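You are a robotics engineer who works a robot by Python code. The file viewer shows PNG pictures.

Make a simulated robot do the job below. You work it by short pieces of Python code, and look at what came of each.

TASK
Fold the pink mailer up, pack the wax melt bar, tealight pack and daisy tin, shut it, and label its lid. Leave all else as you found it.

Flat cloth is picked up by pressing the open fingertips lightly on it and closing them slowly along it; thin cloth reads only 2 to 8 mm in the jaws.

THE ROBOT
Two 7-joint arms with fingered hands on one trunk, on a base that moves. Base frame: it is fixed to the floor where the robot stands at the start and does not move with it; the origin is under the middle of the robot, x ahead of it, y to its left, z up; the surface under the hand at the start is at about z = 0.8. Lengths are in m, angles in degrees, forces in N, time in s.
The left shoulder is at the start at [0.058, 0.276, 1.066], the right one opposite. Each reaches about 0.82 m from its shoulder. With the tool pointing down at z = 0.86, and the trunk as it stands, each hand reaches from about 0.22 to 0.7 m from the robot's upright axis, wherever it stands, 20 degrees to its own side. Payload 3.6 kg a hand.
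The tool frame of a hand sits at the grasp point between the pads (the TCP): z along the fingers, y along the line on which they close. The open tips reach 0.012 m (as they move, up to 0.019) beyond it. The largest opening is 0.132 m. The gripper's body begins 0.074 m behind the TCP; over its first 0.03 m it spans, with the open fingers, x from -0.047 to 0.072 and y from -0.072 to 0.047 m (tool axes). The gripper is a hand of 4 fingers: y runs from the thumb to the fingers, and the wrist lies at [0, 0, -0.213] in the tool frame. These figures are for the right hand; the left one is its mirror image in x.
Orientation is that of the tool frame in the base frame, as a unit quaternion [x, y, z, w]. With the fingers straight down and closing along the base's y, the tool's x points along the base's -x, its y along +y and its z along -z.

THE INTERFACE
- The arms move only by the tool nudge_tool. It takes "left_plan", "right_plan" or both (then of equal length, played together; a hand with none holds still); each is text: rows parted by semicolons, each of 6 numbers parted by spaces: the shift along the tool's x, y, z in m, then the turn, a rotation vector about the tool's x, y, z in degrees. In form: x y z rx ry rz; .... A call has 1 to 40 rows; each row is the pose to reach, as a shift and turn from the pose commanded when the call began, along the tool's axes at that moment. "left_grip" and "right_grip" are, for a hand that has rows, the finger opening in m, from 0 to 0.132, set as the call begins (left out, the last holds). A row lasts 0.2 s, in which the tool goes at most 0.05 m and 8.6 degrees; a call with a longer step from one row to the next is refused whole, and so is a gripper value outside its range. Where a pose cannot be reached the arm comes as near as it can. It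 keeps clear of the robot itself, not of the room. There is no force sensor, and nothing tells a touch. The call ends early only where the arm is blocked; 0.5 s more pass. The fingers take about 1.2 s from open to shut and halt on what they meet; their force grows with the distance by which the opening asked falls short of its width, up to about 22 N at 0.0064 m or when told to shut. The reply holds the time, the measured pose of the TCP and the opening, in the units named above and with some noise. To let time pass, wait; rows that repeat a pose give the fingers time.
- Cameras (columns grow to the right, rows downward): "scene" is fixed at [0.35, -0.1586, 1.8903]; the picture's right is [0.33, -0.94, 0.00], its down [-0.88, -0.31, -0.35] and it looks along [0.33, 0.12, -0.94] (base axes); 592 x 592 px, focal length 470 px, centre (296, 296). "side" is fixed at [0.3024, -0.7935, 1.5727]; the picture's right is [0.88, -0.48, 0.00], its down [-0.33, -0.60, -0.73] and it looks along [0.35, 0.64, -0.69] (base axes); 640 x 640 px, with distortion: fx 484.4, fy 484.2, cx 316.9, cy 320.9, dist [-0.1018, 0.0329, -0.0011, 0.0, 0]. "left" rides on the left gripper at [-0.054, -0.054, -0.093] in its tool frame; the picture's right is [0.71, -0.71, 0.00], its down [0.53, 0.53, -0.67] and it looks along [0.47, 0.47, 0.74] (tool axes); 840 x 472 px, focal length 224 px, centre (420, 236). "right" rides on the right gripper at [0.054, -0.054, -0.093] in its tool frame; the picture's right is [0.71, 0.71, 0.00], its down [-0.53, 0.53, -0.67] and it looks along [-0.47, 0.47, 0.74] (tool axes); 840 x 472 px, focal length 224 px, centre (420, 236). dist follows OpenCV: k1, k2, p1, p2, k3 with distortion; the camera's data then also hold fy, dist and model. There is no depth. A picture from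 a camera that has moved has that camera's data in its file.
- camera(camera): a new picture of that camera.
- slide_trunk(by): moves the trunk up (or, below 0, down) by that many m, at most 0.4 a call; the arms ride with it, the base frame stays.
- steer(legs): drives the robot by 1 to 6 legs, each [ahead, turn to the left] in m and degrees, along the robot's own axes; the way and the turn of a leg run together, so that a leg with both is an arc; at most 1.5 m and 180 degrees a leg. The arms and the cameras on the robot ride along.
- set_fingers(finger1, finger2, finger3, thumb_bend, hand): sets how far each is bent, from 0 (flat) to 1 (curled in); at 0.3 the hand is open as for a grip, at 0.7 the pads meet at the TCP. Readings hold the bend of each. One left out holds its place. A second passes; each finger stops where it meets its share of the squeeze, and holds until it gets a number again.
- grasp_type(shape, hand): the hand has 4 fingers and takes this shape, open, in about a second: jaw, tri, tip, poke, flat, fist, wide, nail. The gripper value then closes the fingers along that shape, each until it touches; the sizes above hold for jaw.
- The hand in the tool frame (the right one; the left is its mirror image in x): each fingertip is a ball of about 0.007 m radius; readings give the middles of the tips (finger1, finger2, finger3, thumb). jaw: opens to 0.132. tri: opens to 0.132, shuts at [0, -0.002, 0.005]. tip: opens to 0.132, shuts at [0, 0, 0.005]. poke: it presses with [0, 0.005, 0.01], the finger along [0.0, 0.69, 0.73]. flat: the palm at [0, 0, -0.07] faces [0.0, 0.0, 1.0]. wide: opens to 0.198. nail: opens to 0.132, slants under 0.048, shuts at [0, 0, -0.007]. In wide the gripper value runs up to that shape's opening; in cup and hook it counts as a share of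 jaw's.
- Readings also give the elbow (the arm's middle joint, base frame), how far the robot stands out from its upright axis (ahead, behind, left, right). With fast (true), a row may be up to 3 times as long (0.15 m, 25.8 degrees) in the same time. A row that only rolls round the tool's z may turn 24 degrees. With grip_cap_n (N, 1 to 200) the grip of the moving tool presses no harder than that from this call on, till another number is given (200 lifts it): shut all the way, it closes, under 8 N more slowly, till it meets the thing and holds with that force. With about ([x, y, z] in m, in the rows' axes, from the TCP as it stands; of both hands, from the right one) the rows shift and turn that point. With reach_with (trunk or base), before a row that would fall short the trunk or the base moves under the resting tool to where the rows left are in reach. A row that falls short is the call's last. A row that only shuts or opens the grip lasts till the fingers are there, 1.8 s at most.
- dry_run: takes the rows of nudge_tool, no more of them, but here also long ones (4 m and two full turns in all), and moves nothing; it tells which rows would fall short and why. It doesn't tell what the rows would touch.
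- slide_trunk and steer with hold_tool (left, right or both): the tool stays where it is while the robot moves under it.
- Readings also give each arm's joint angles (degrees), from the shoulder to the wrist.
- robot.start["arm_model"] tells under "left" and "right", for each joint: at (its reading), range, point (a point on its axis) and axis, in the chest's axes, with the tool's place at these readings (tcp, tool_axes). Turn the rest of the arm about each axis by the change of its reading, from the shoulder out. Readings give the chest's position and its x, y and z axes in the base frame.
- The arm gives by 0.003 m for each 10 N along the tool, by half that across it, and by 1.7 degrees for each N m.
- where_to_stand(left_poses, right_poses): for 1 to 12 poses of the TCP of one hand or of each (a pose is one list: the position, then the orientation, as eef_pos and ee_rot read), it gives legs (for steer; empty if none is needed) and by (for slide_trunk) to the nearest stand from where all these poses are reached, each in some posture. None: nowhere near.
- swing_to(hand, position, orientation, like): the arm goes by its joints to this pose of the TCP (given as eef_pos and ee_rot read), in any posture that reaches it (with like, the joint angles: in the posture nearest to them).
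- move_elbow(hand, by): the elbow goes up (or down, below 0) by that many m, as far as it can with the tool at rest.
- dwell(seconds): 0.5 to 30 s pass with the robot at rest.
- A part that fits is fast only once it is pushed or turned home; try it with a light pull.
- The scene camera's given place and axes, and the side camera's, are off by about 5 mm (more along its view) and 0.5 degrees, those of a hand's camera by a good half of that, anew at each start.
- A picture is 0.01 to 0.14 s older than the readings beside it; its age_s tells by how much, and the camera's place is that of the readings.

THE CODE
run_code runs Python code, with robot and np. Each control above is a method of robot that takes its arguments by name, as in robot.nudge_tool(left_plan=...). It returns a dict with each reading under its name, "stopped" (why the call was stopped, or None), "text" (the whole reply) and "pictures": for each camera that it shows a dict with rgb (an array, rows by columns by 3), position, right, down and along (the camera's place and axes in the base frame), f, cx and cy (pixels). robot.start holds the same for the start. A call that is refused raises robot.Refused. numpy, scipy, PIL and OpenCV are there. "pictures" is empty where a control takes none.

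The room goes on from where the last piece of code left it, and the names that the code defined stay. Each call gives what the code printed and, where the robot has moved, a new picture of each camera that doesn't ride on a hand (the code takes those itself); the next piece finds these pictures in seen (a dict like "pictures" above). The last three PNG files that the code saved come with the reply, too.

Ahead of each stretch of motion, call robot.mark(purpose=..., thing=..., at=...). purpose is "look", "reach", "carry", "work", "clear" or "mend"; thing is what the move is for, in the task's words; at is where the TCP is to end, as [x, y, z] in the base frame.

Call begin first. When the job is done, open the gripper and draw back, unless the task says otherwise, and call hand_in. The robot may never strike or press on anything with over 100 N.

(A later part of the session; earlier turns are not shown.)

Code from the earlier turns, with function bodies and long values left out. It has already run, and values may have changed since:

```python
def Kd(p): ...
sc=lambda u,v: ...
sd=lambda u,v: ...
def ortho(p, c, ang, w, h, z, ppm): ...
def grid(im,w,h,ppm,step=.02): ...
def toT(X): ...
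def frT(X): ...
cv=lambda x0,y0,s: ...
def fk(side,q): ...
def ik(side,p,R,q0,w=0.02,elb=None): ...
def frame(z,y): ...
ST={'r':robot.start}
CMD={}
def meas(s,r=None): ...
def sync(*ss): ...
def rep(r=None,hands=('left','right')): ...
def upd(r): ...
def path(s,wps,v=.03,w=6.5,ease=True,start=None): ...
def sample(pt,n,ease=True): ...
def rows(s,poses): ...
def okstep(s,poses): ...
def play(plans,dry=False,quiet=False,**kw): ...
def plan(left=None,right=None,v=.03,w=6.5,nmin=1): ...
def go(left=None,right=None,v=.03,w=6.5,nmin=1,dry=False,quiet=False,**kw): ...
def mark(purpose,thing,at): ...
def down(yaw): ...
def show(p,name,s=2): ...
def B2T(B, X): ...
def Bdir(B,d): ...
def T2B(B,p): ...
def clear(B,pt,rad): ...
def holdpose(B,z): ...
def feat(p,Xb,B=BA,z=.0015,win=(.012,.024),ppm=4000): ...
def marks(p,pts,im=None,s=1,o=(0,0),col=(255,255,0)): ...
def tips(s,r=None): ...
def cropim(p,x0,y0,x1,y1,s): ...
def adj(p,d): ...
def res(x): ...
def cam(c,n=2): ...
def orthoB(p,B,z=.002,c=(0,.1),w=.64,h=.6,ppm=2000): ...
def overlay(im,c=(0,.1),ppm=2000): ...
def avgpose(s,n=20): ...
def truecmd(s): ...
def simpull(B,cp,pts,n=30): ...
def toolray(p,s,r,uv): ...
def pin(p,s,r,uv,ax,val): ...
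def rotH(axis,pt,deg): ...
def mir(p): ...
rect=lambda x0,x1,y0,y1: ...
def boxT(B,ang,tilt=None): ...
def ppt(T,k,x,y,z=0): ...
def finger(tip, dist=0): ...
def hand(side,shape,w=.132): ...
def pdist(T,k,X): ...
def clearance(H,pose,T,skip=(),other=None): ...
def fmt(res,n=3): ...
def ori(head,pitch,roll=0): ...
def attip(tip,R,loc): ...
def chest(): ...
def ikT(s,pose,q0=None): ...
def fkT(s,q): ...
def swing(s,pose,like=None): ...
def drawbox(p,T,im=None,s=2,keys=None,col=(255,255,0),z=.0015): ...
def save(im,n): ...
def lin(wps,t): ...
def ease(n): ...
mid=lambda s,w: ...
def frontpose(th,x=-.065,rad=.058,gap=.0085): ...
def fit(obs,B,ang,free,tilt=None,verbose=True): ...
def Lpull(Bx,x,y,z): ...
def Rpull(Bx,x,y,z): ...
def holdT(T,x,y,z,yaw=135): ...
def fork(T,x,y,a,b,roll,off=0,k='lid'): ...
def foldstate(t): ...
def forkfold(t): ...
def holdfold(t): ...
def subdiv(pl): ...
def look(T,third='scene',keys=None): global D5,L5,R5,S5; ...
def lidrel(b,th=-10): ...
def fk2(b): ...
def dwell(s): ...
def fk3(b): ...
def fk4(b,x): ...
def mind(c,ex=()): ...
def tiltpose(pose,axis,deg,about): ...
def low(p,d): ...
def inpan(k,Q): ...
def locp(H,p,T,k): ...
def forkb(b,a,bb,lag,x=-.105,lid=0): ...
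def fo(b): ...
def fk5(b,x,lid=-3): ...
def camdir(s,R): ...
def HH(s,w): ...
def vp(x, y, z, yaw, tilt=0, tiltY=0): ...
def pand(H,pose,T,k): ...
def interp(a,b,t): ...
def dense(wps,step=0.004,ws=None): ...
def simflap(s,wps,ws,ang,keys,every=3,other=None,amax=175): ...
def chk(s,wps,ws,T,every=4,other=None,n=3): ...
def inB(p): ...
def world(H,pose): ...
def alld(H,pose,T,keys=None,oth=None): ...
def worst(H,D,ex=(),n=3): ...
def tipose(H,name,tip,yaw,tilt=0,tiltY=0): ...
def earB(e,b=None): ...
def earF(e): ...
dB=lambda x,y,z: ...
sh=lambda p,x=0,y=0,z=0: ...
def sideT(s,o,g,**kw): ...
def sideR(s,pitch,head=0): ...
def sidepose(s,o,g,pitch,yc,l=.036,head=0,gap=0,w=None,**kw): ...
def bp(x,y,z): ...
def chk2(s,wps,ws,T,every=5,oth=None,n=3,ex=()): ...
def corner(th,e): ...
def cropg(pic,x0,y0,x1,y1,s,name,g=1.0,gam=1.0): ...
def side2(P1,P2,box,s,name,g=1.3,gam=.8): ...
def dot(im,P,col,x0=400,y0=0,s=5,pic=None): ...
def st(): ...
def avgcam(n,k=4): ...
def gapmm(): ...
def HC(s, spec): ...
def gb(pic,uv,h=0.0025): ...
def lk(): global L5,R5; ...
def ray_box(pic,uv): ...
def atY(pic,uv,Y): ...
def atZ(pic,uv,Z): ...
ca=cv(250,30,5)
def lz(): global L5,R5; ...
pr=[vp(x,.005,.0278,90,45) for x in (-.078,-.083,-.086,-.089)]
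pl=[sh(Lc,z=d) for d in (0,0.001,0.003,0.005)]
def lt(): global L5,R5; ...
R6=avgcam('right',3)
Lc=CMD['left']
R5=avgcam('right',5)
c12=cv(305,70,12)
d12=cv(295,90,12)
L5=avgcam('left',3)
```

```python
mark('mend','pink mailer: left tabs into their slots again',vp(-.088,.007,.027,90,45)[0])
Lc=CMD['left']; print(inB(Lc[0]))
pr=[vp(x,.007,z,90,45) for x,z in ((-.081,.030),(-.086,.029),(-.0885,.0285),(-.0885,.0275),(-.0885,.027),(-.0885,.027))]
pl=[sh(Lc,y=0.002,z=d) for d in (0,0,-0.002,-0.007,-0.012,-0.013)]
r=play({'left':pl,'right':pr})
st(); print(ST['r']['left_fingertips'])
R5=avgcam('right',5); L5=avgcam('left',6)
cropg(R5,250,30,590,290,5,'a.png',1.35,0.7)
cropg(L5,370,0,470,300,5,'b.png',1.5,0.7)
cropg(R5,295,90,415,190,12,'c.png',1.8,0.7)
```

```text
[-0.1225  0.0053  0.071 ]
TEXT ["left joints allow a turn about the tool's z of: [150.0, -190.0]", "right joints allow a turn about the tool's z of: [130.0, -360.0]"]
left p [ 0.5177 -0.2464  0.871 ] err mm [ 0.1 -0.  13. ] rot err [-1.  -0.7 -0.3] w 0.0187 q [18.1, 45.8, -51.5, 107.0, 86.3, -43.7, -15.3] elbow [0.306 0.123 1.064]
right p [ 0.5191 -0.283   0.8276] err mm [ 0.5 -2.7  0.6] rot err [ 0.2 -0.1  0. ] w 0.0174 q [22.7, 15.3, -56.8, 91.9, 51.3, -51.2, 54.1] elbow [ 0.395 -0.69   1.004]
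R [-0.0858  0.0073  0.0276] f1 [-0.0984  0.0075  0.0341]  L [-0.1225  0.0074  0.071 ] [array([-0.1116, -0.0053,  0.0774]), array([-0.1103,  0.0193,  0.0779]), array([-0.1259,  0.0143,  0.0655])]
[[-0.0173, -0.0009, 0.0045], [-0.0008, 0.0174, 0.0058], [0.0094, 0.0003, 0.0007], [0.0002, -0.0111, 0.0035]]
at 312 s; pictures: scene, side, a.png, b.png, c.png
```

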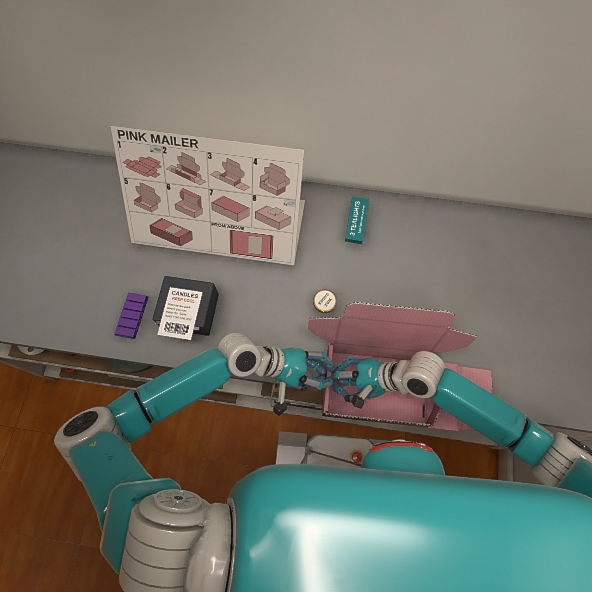

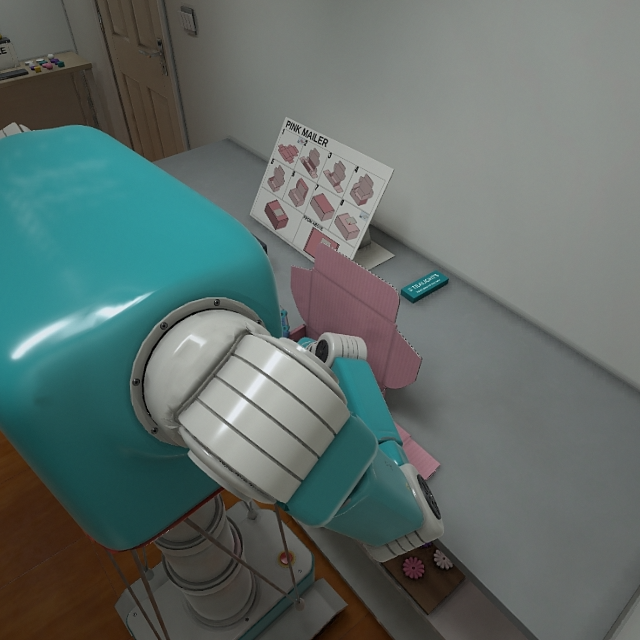

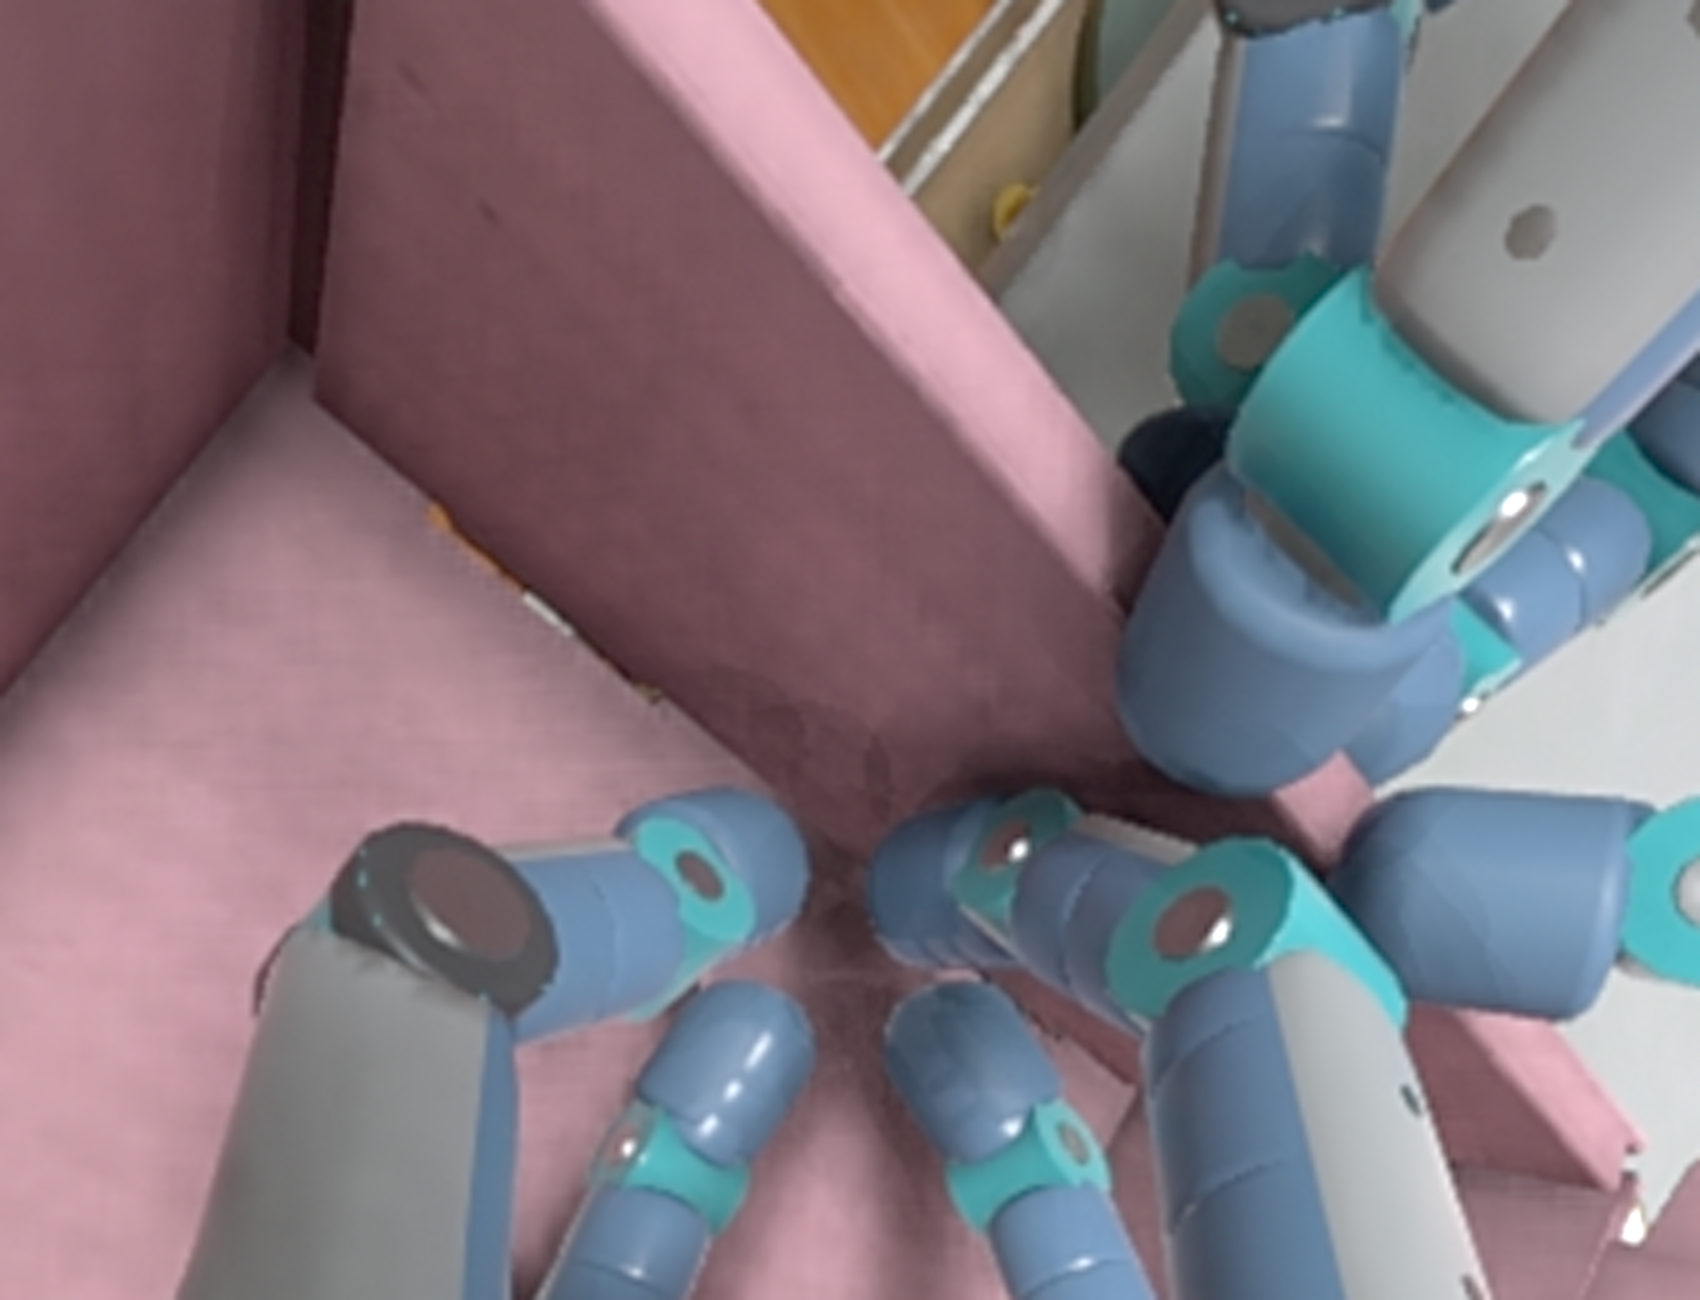

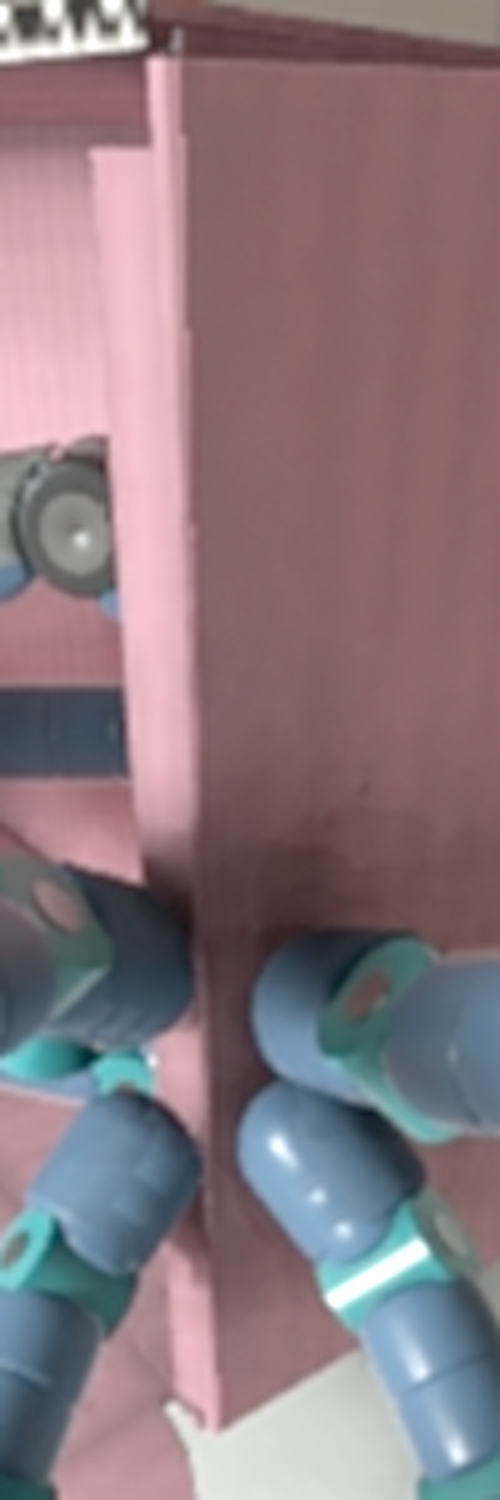

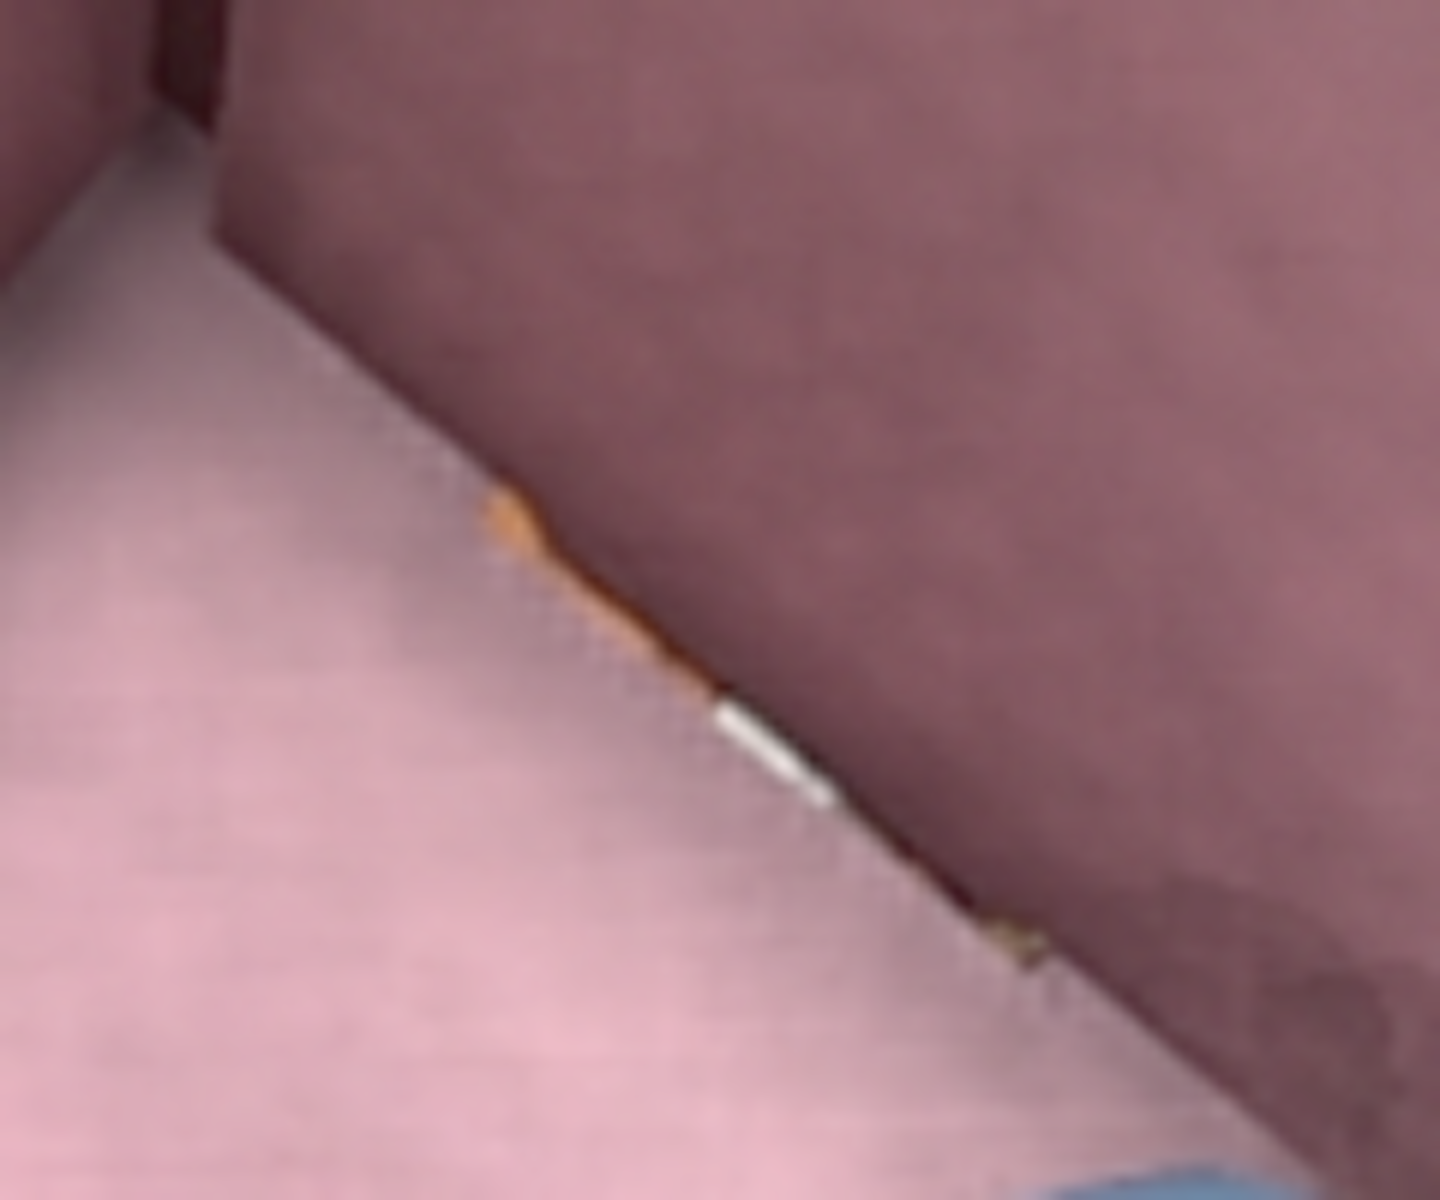

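```python
mark('clear','pink mailer: check the left tabs hold',vp(-.073,.007,.031,90,45)[0])
Lc=CMD['left']
r=play({'left':[sh(Lc,z=0.003),sh(Lc,z=0.008),sh(Lc,z=0.013)],'right':[vp(-.084,.007,.028,90,45),vp(-.078,.007,.029,90,45),vp(-.073,.007,.031,90,45)]})
st()
R5=avgcam('right',5); L5=avgcam('left',4)
cropg(R5,250,30,590,290,5,'a.png',1.35,0.7)
cropg(L5,260,0,600,300,4,'b.png',1.3,0.7)
cropg(R5,315,55,435,155,12,'c.png',1.8,0.7)
```

```text
TEXT ["left joints allow a turn about the tool's z of: [160.0, -190.0]", "right joints allow a turn about the tool's z of: [140.0, -360.0]"]
left p [ 0.5175 -0.2475  0.8726] err mm [-0.1 -1.2  1.6] rot err [-0.4 -0.2 -0.1] w 0.0187 q [18.4, 46.1, -51.8, 108.1, 84.5, -44.1, -12.5] elbow [0.309 0.125 1.065]
right p [ 0.5185 -0.296   0.83  ] err mm [-0.7 -0.2 -1. ] rot err [ 0.  -0.1  0.1] w 0.0177 q [21.9, 17.5, -56.4, 94.7, 51.7, -52.0, 54.4] elbow [ 0.39  -0.7    1.004]
R [-0.0729  0.0063  0.03  ] f1 [-0.0886  0.0067  0.0364]  L [-0.1213  0.0072  0.0726] [array([-0.1107, -0.0042,  0.0786]), array([-0.1104,  0.0189,  0.078 ]), array([-0.124 ,  0.0189,  0.0598])]
at 314 s; pictures: scene, side, a.png, b.png, c.png
```

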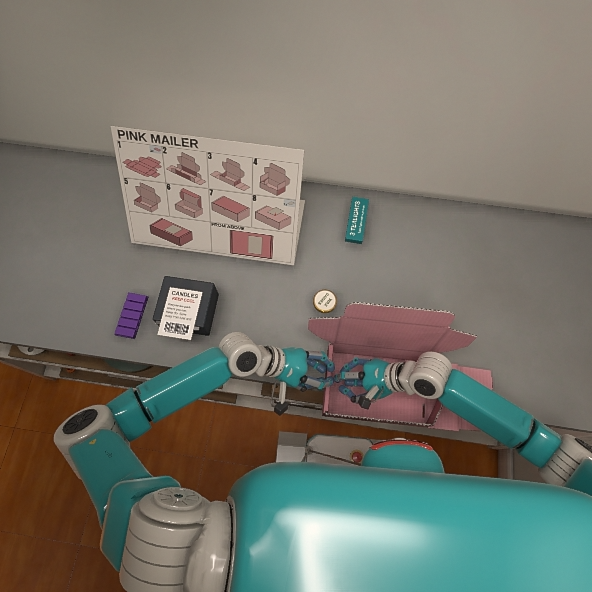

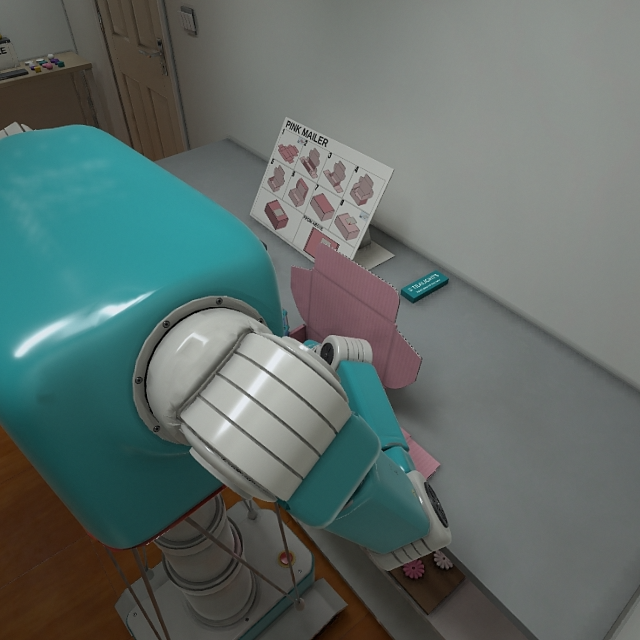

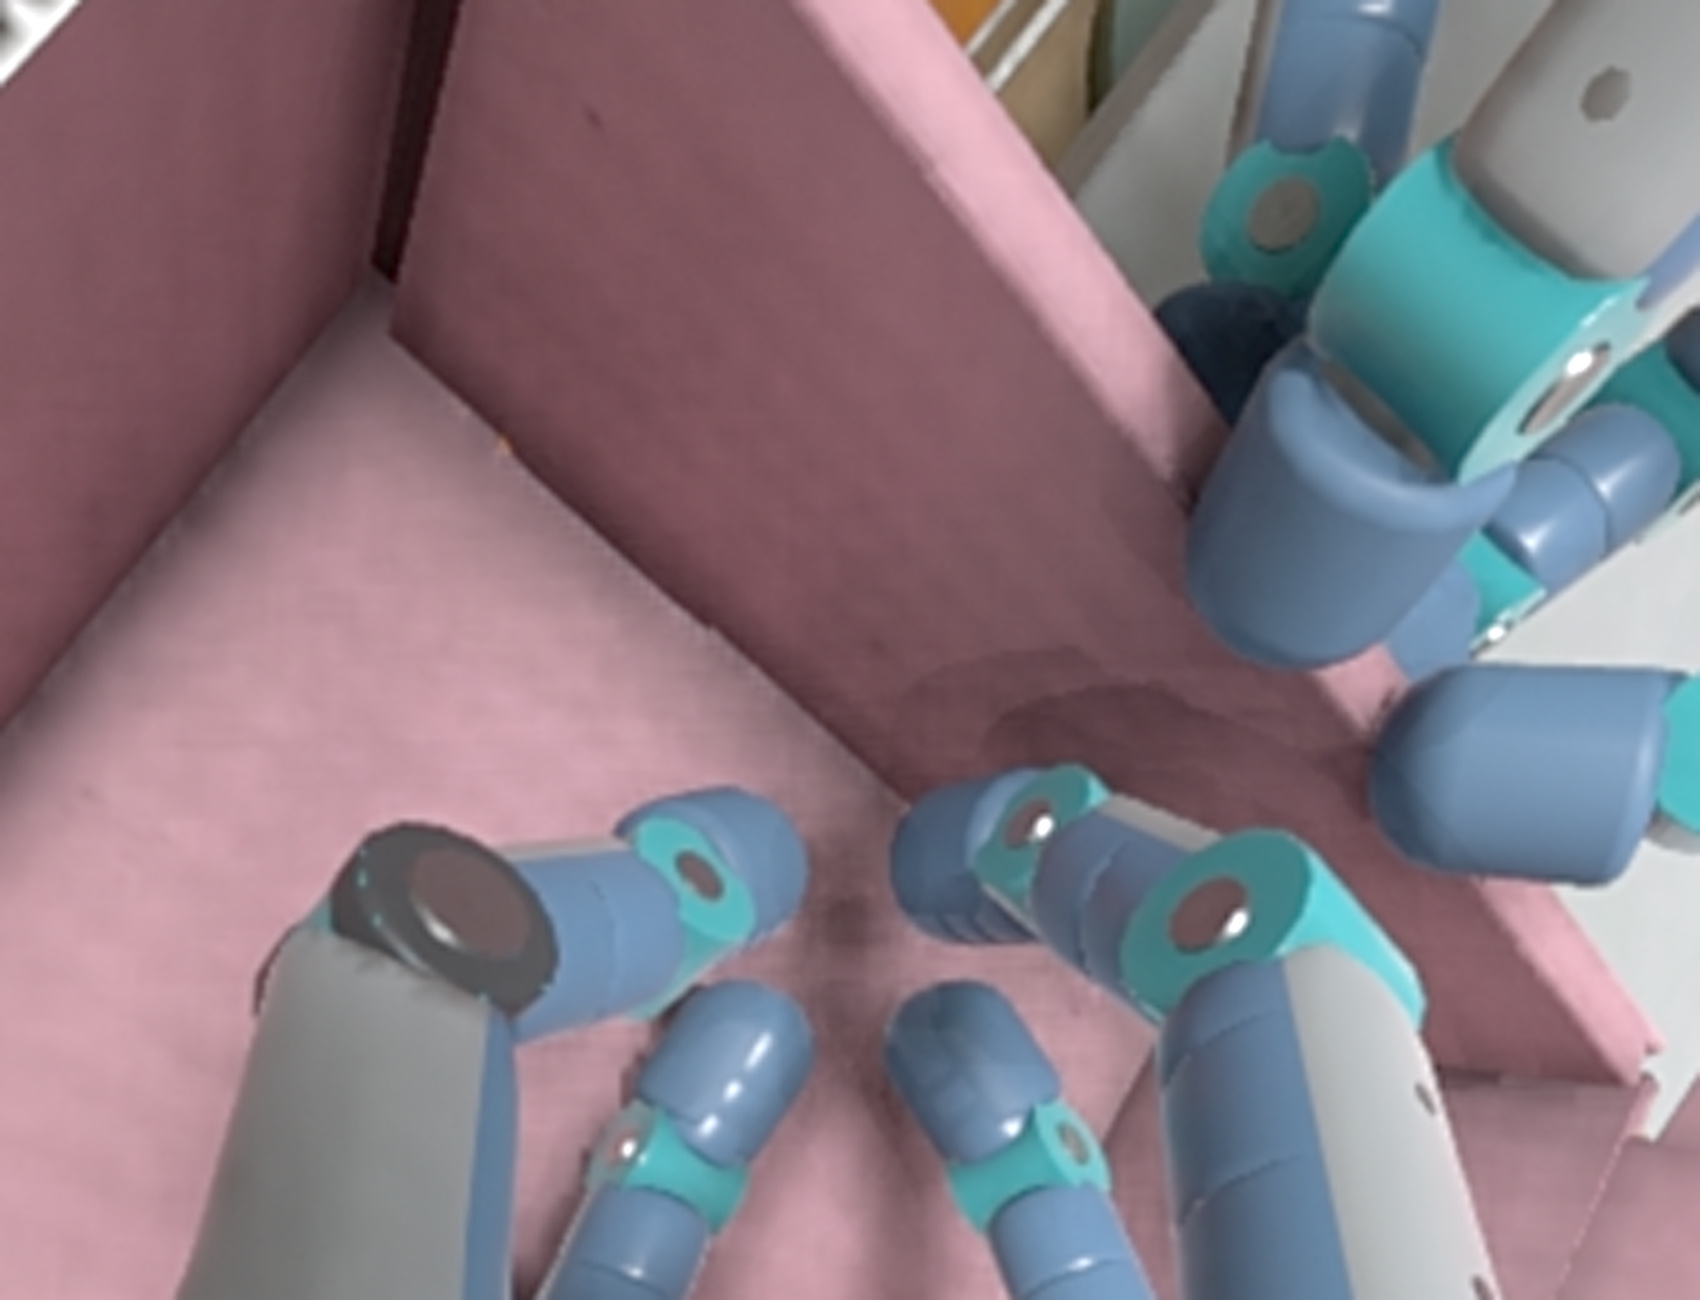

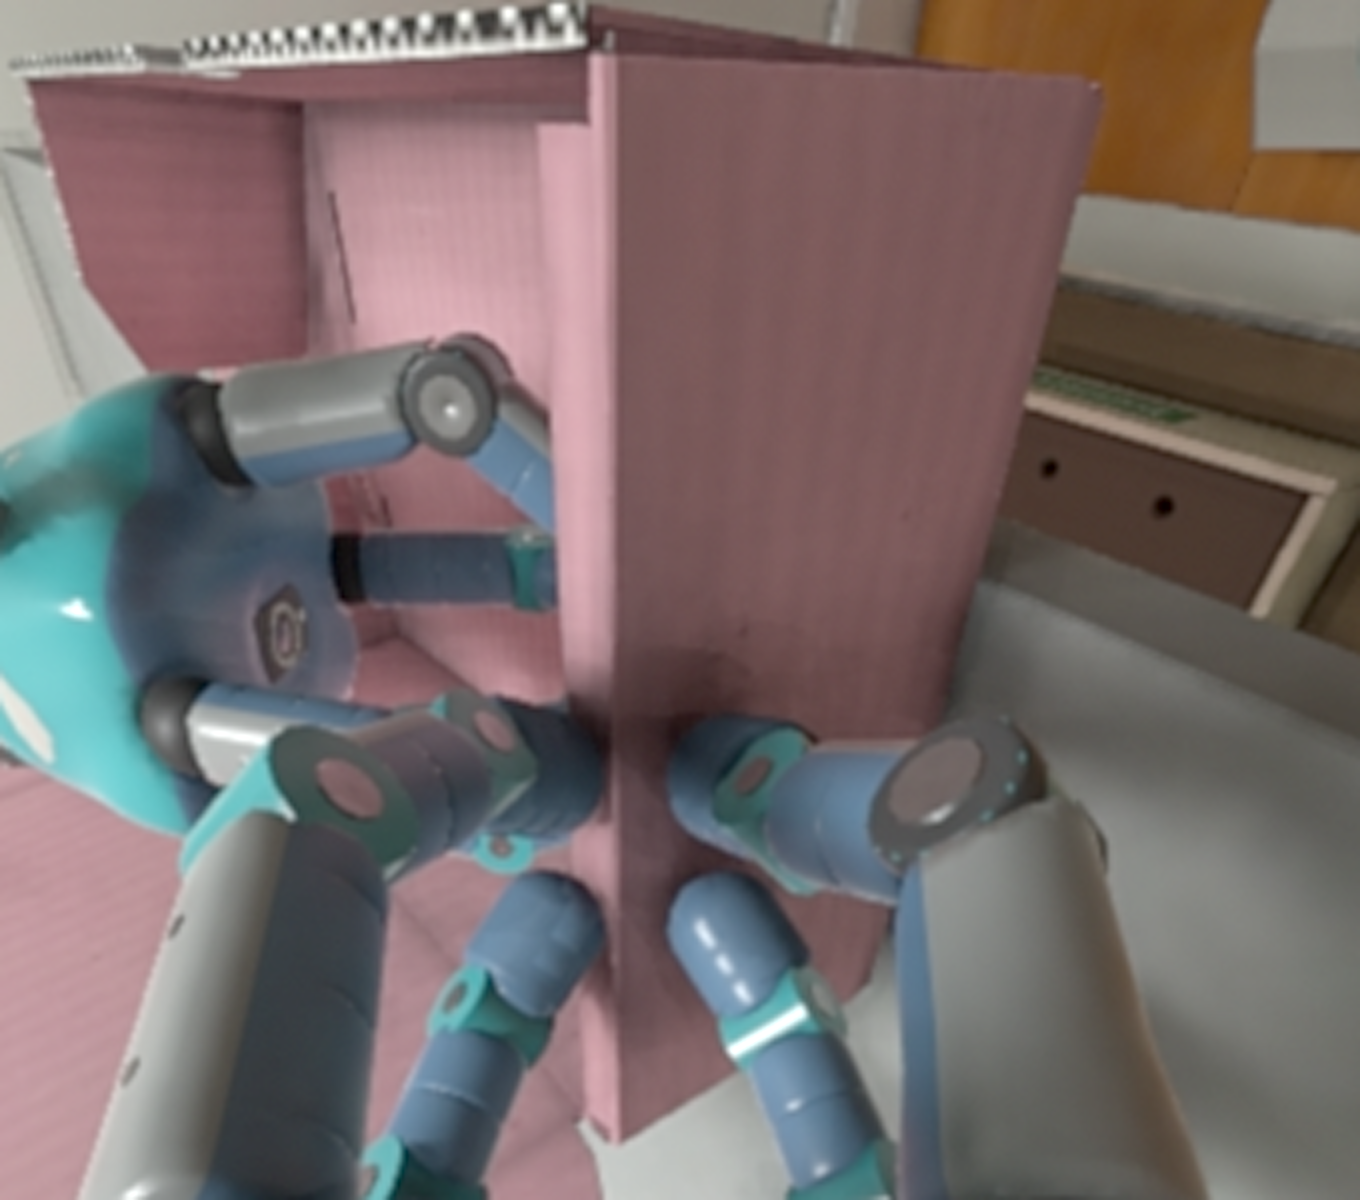

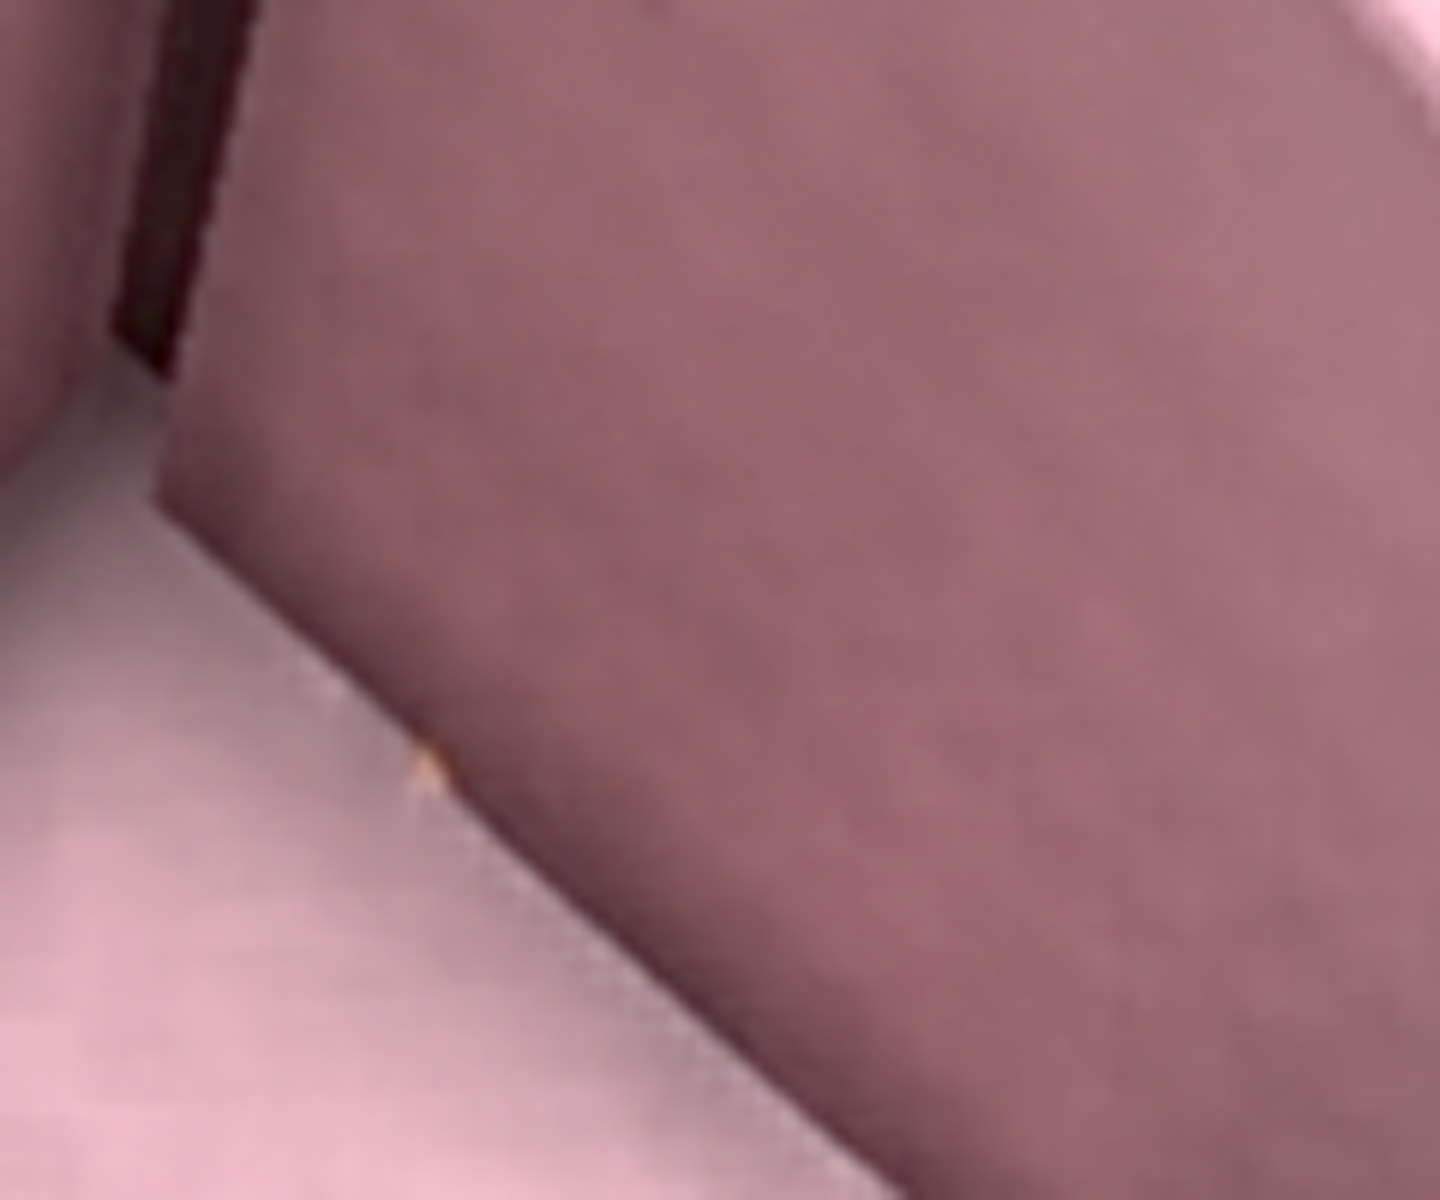

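```python
Lc=CMD['left']
r=play({'left':[sh(Lc,z=0.004,x=-0.001),sh(Lc,z=0.008,x=-0.003)]})
st()
R5=avgcam('right',5); L5=avgcam('left',4)
cropg(R5,250,30,590,290,5,'a.png',1.35,0.7)
cropg(L5,260,0,600,300,4,'b.png',1.3,0.7)
cropg(R5,315,55,435,155,12,'c.png',1.8,0.7)
```

```text
TEXT ["left joints allow a turn about the tool's z of: [160.0, -190.0]"]
left p [ 0.5167 -0.2435  0.8775] err mm [-0.7 -0.2 -1.5] rot err [-0.  0.  0.] w 0.0183 q [18.6, 46.9, -51.5, 109.1, 84.6, -44.6, -11.7] elbow [0.309 0.128 1.073]
R [-0.0727  0.0065  0.0299] f1 [-0.0885  0.007   0.0363]  L [-0.1253  0.0065  0.0775] [array([-0.115 , -0.0038,  0.0826]), array([-0.1158,  0.0165,  0.0821]), array([-0.1284,  0.0163,  0.0663])]
at 315 s; pictures: scene, side, a.png, b.png, c.png
```

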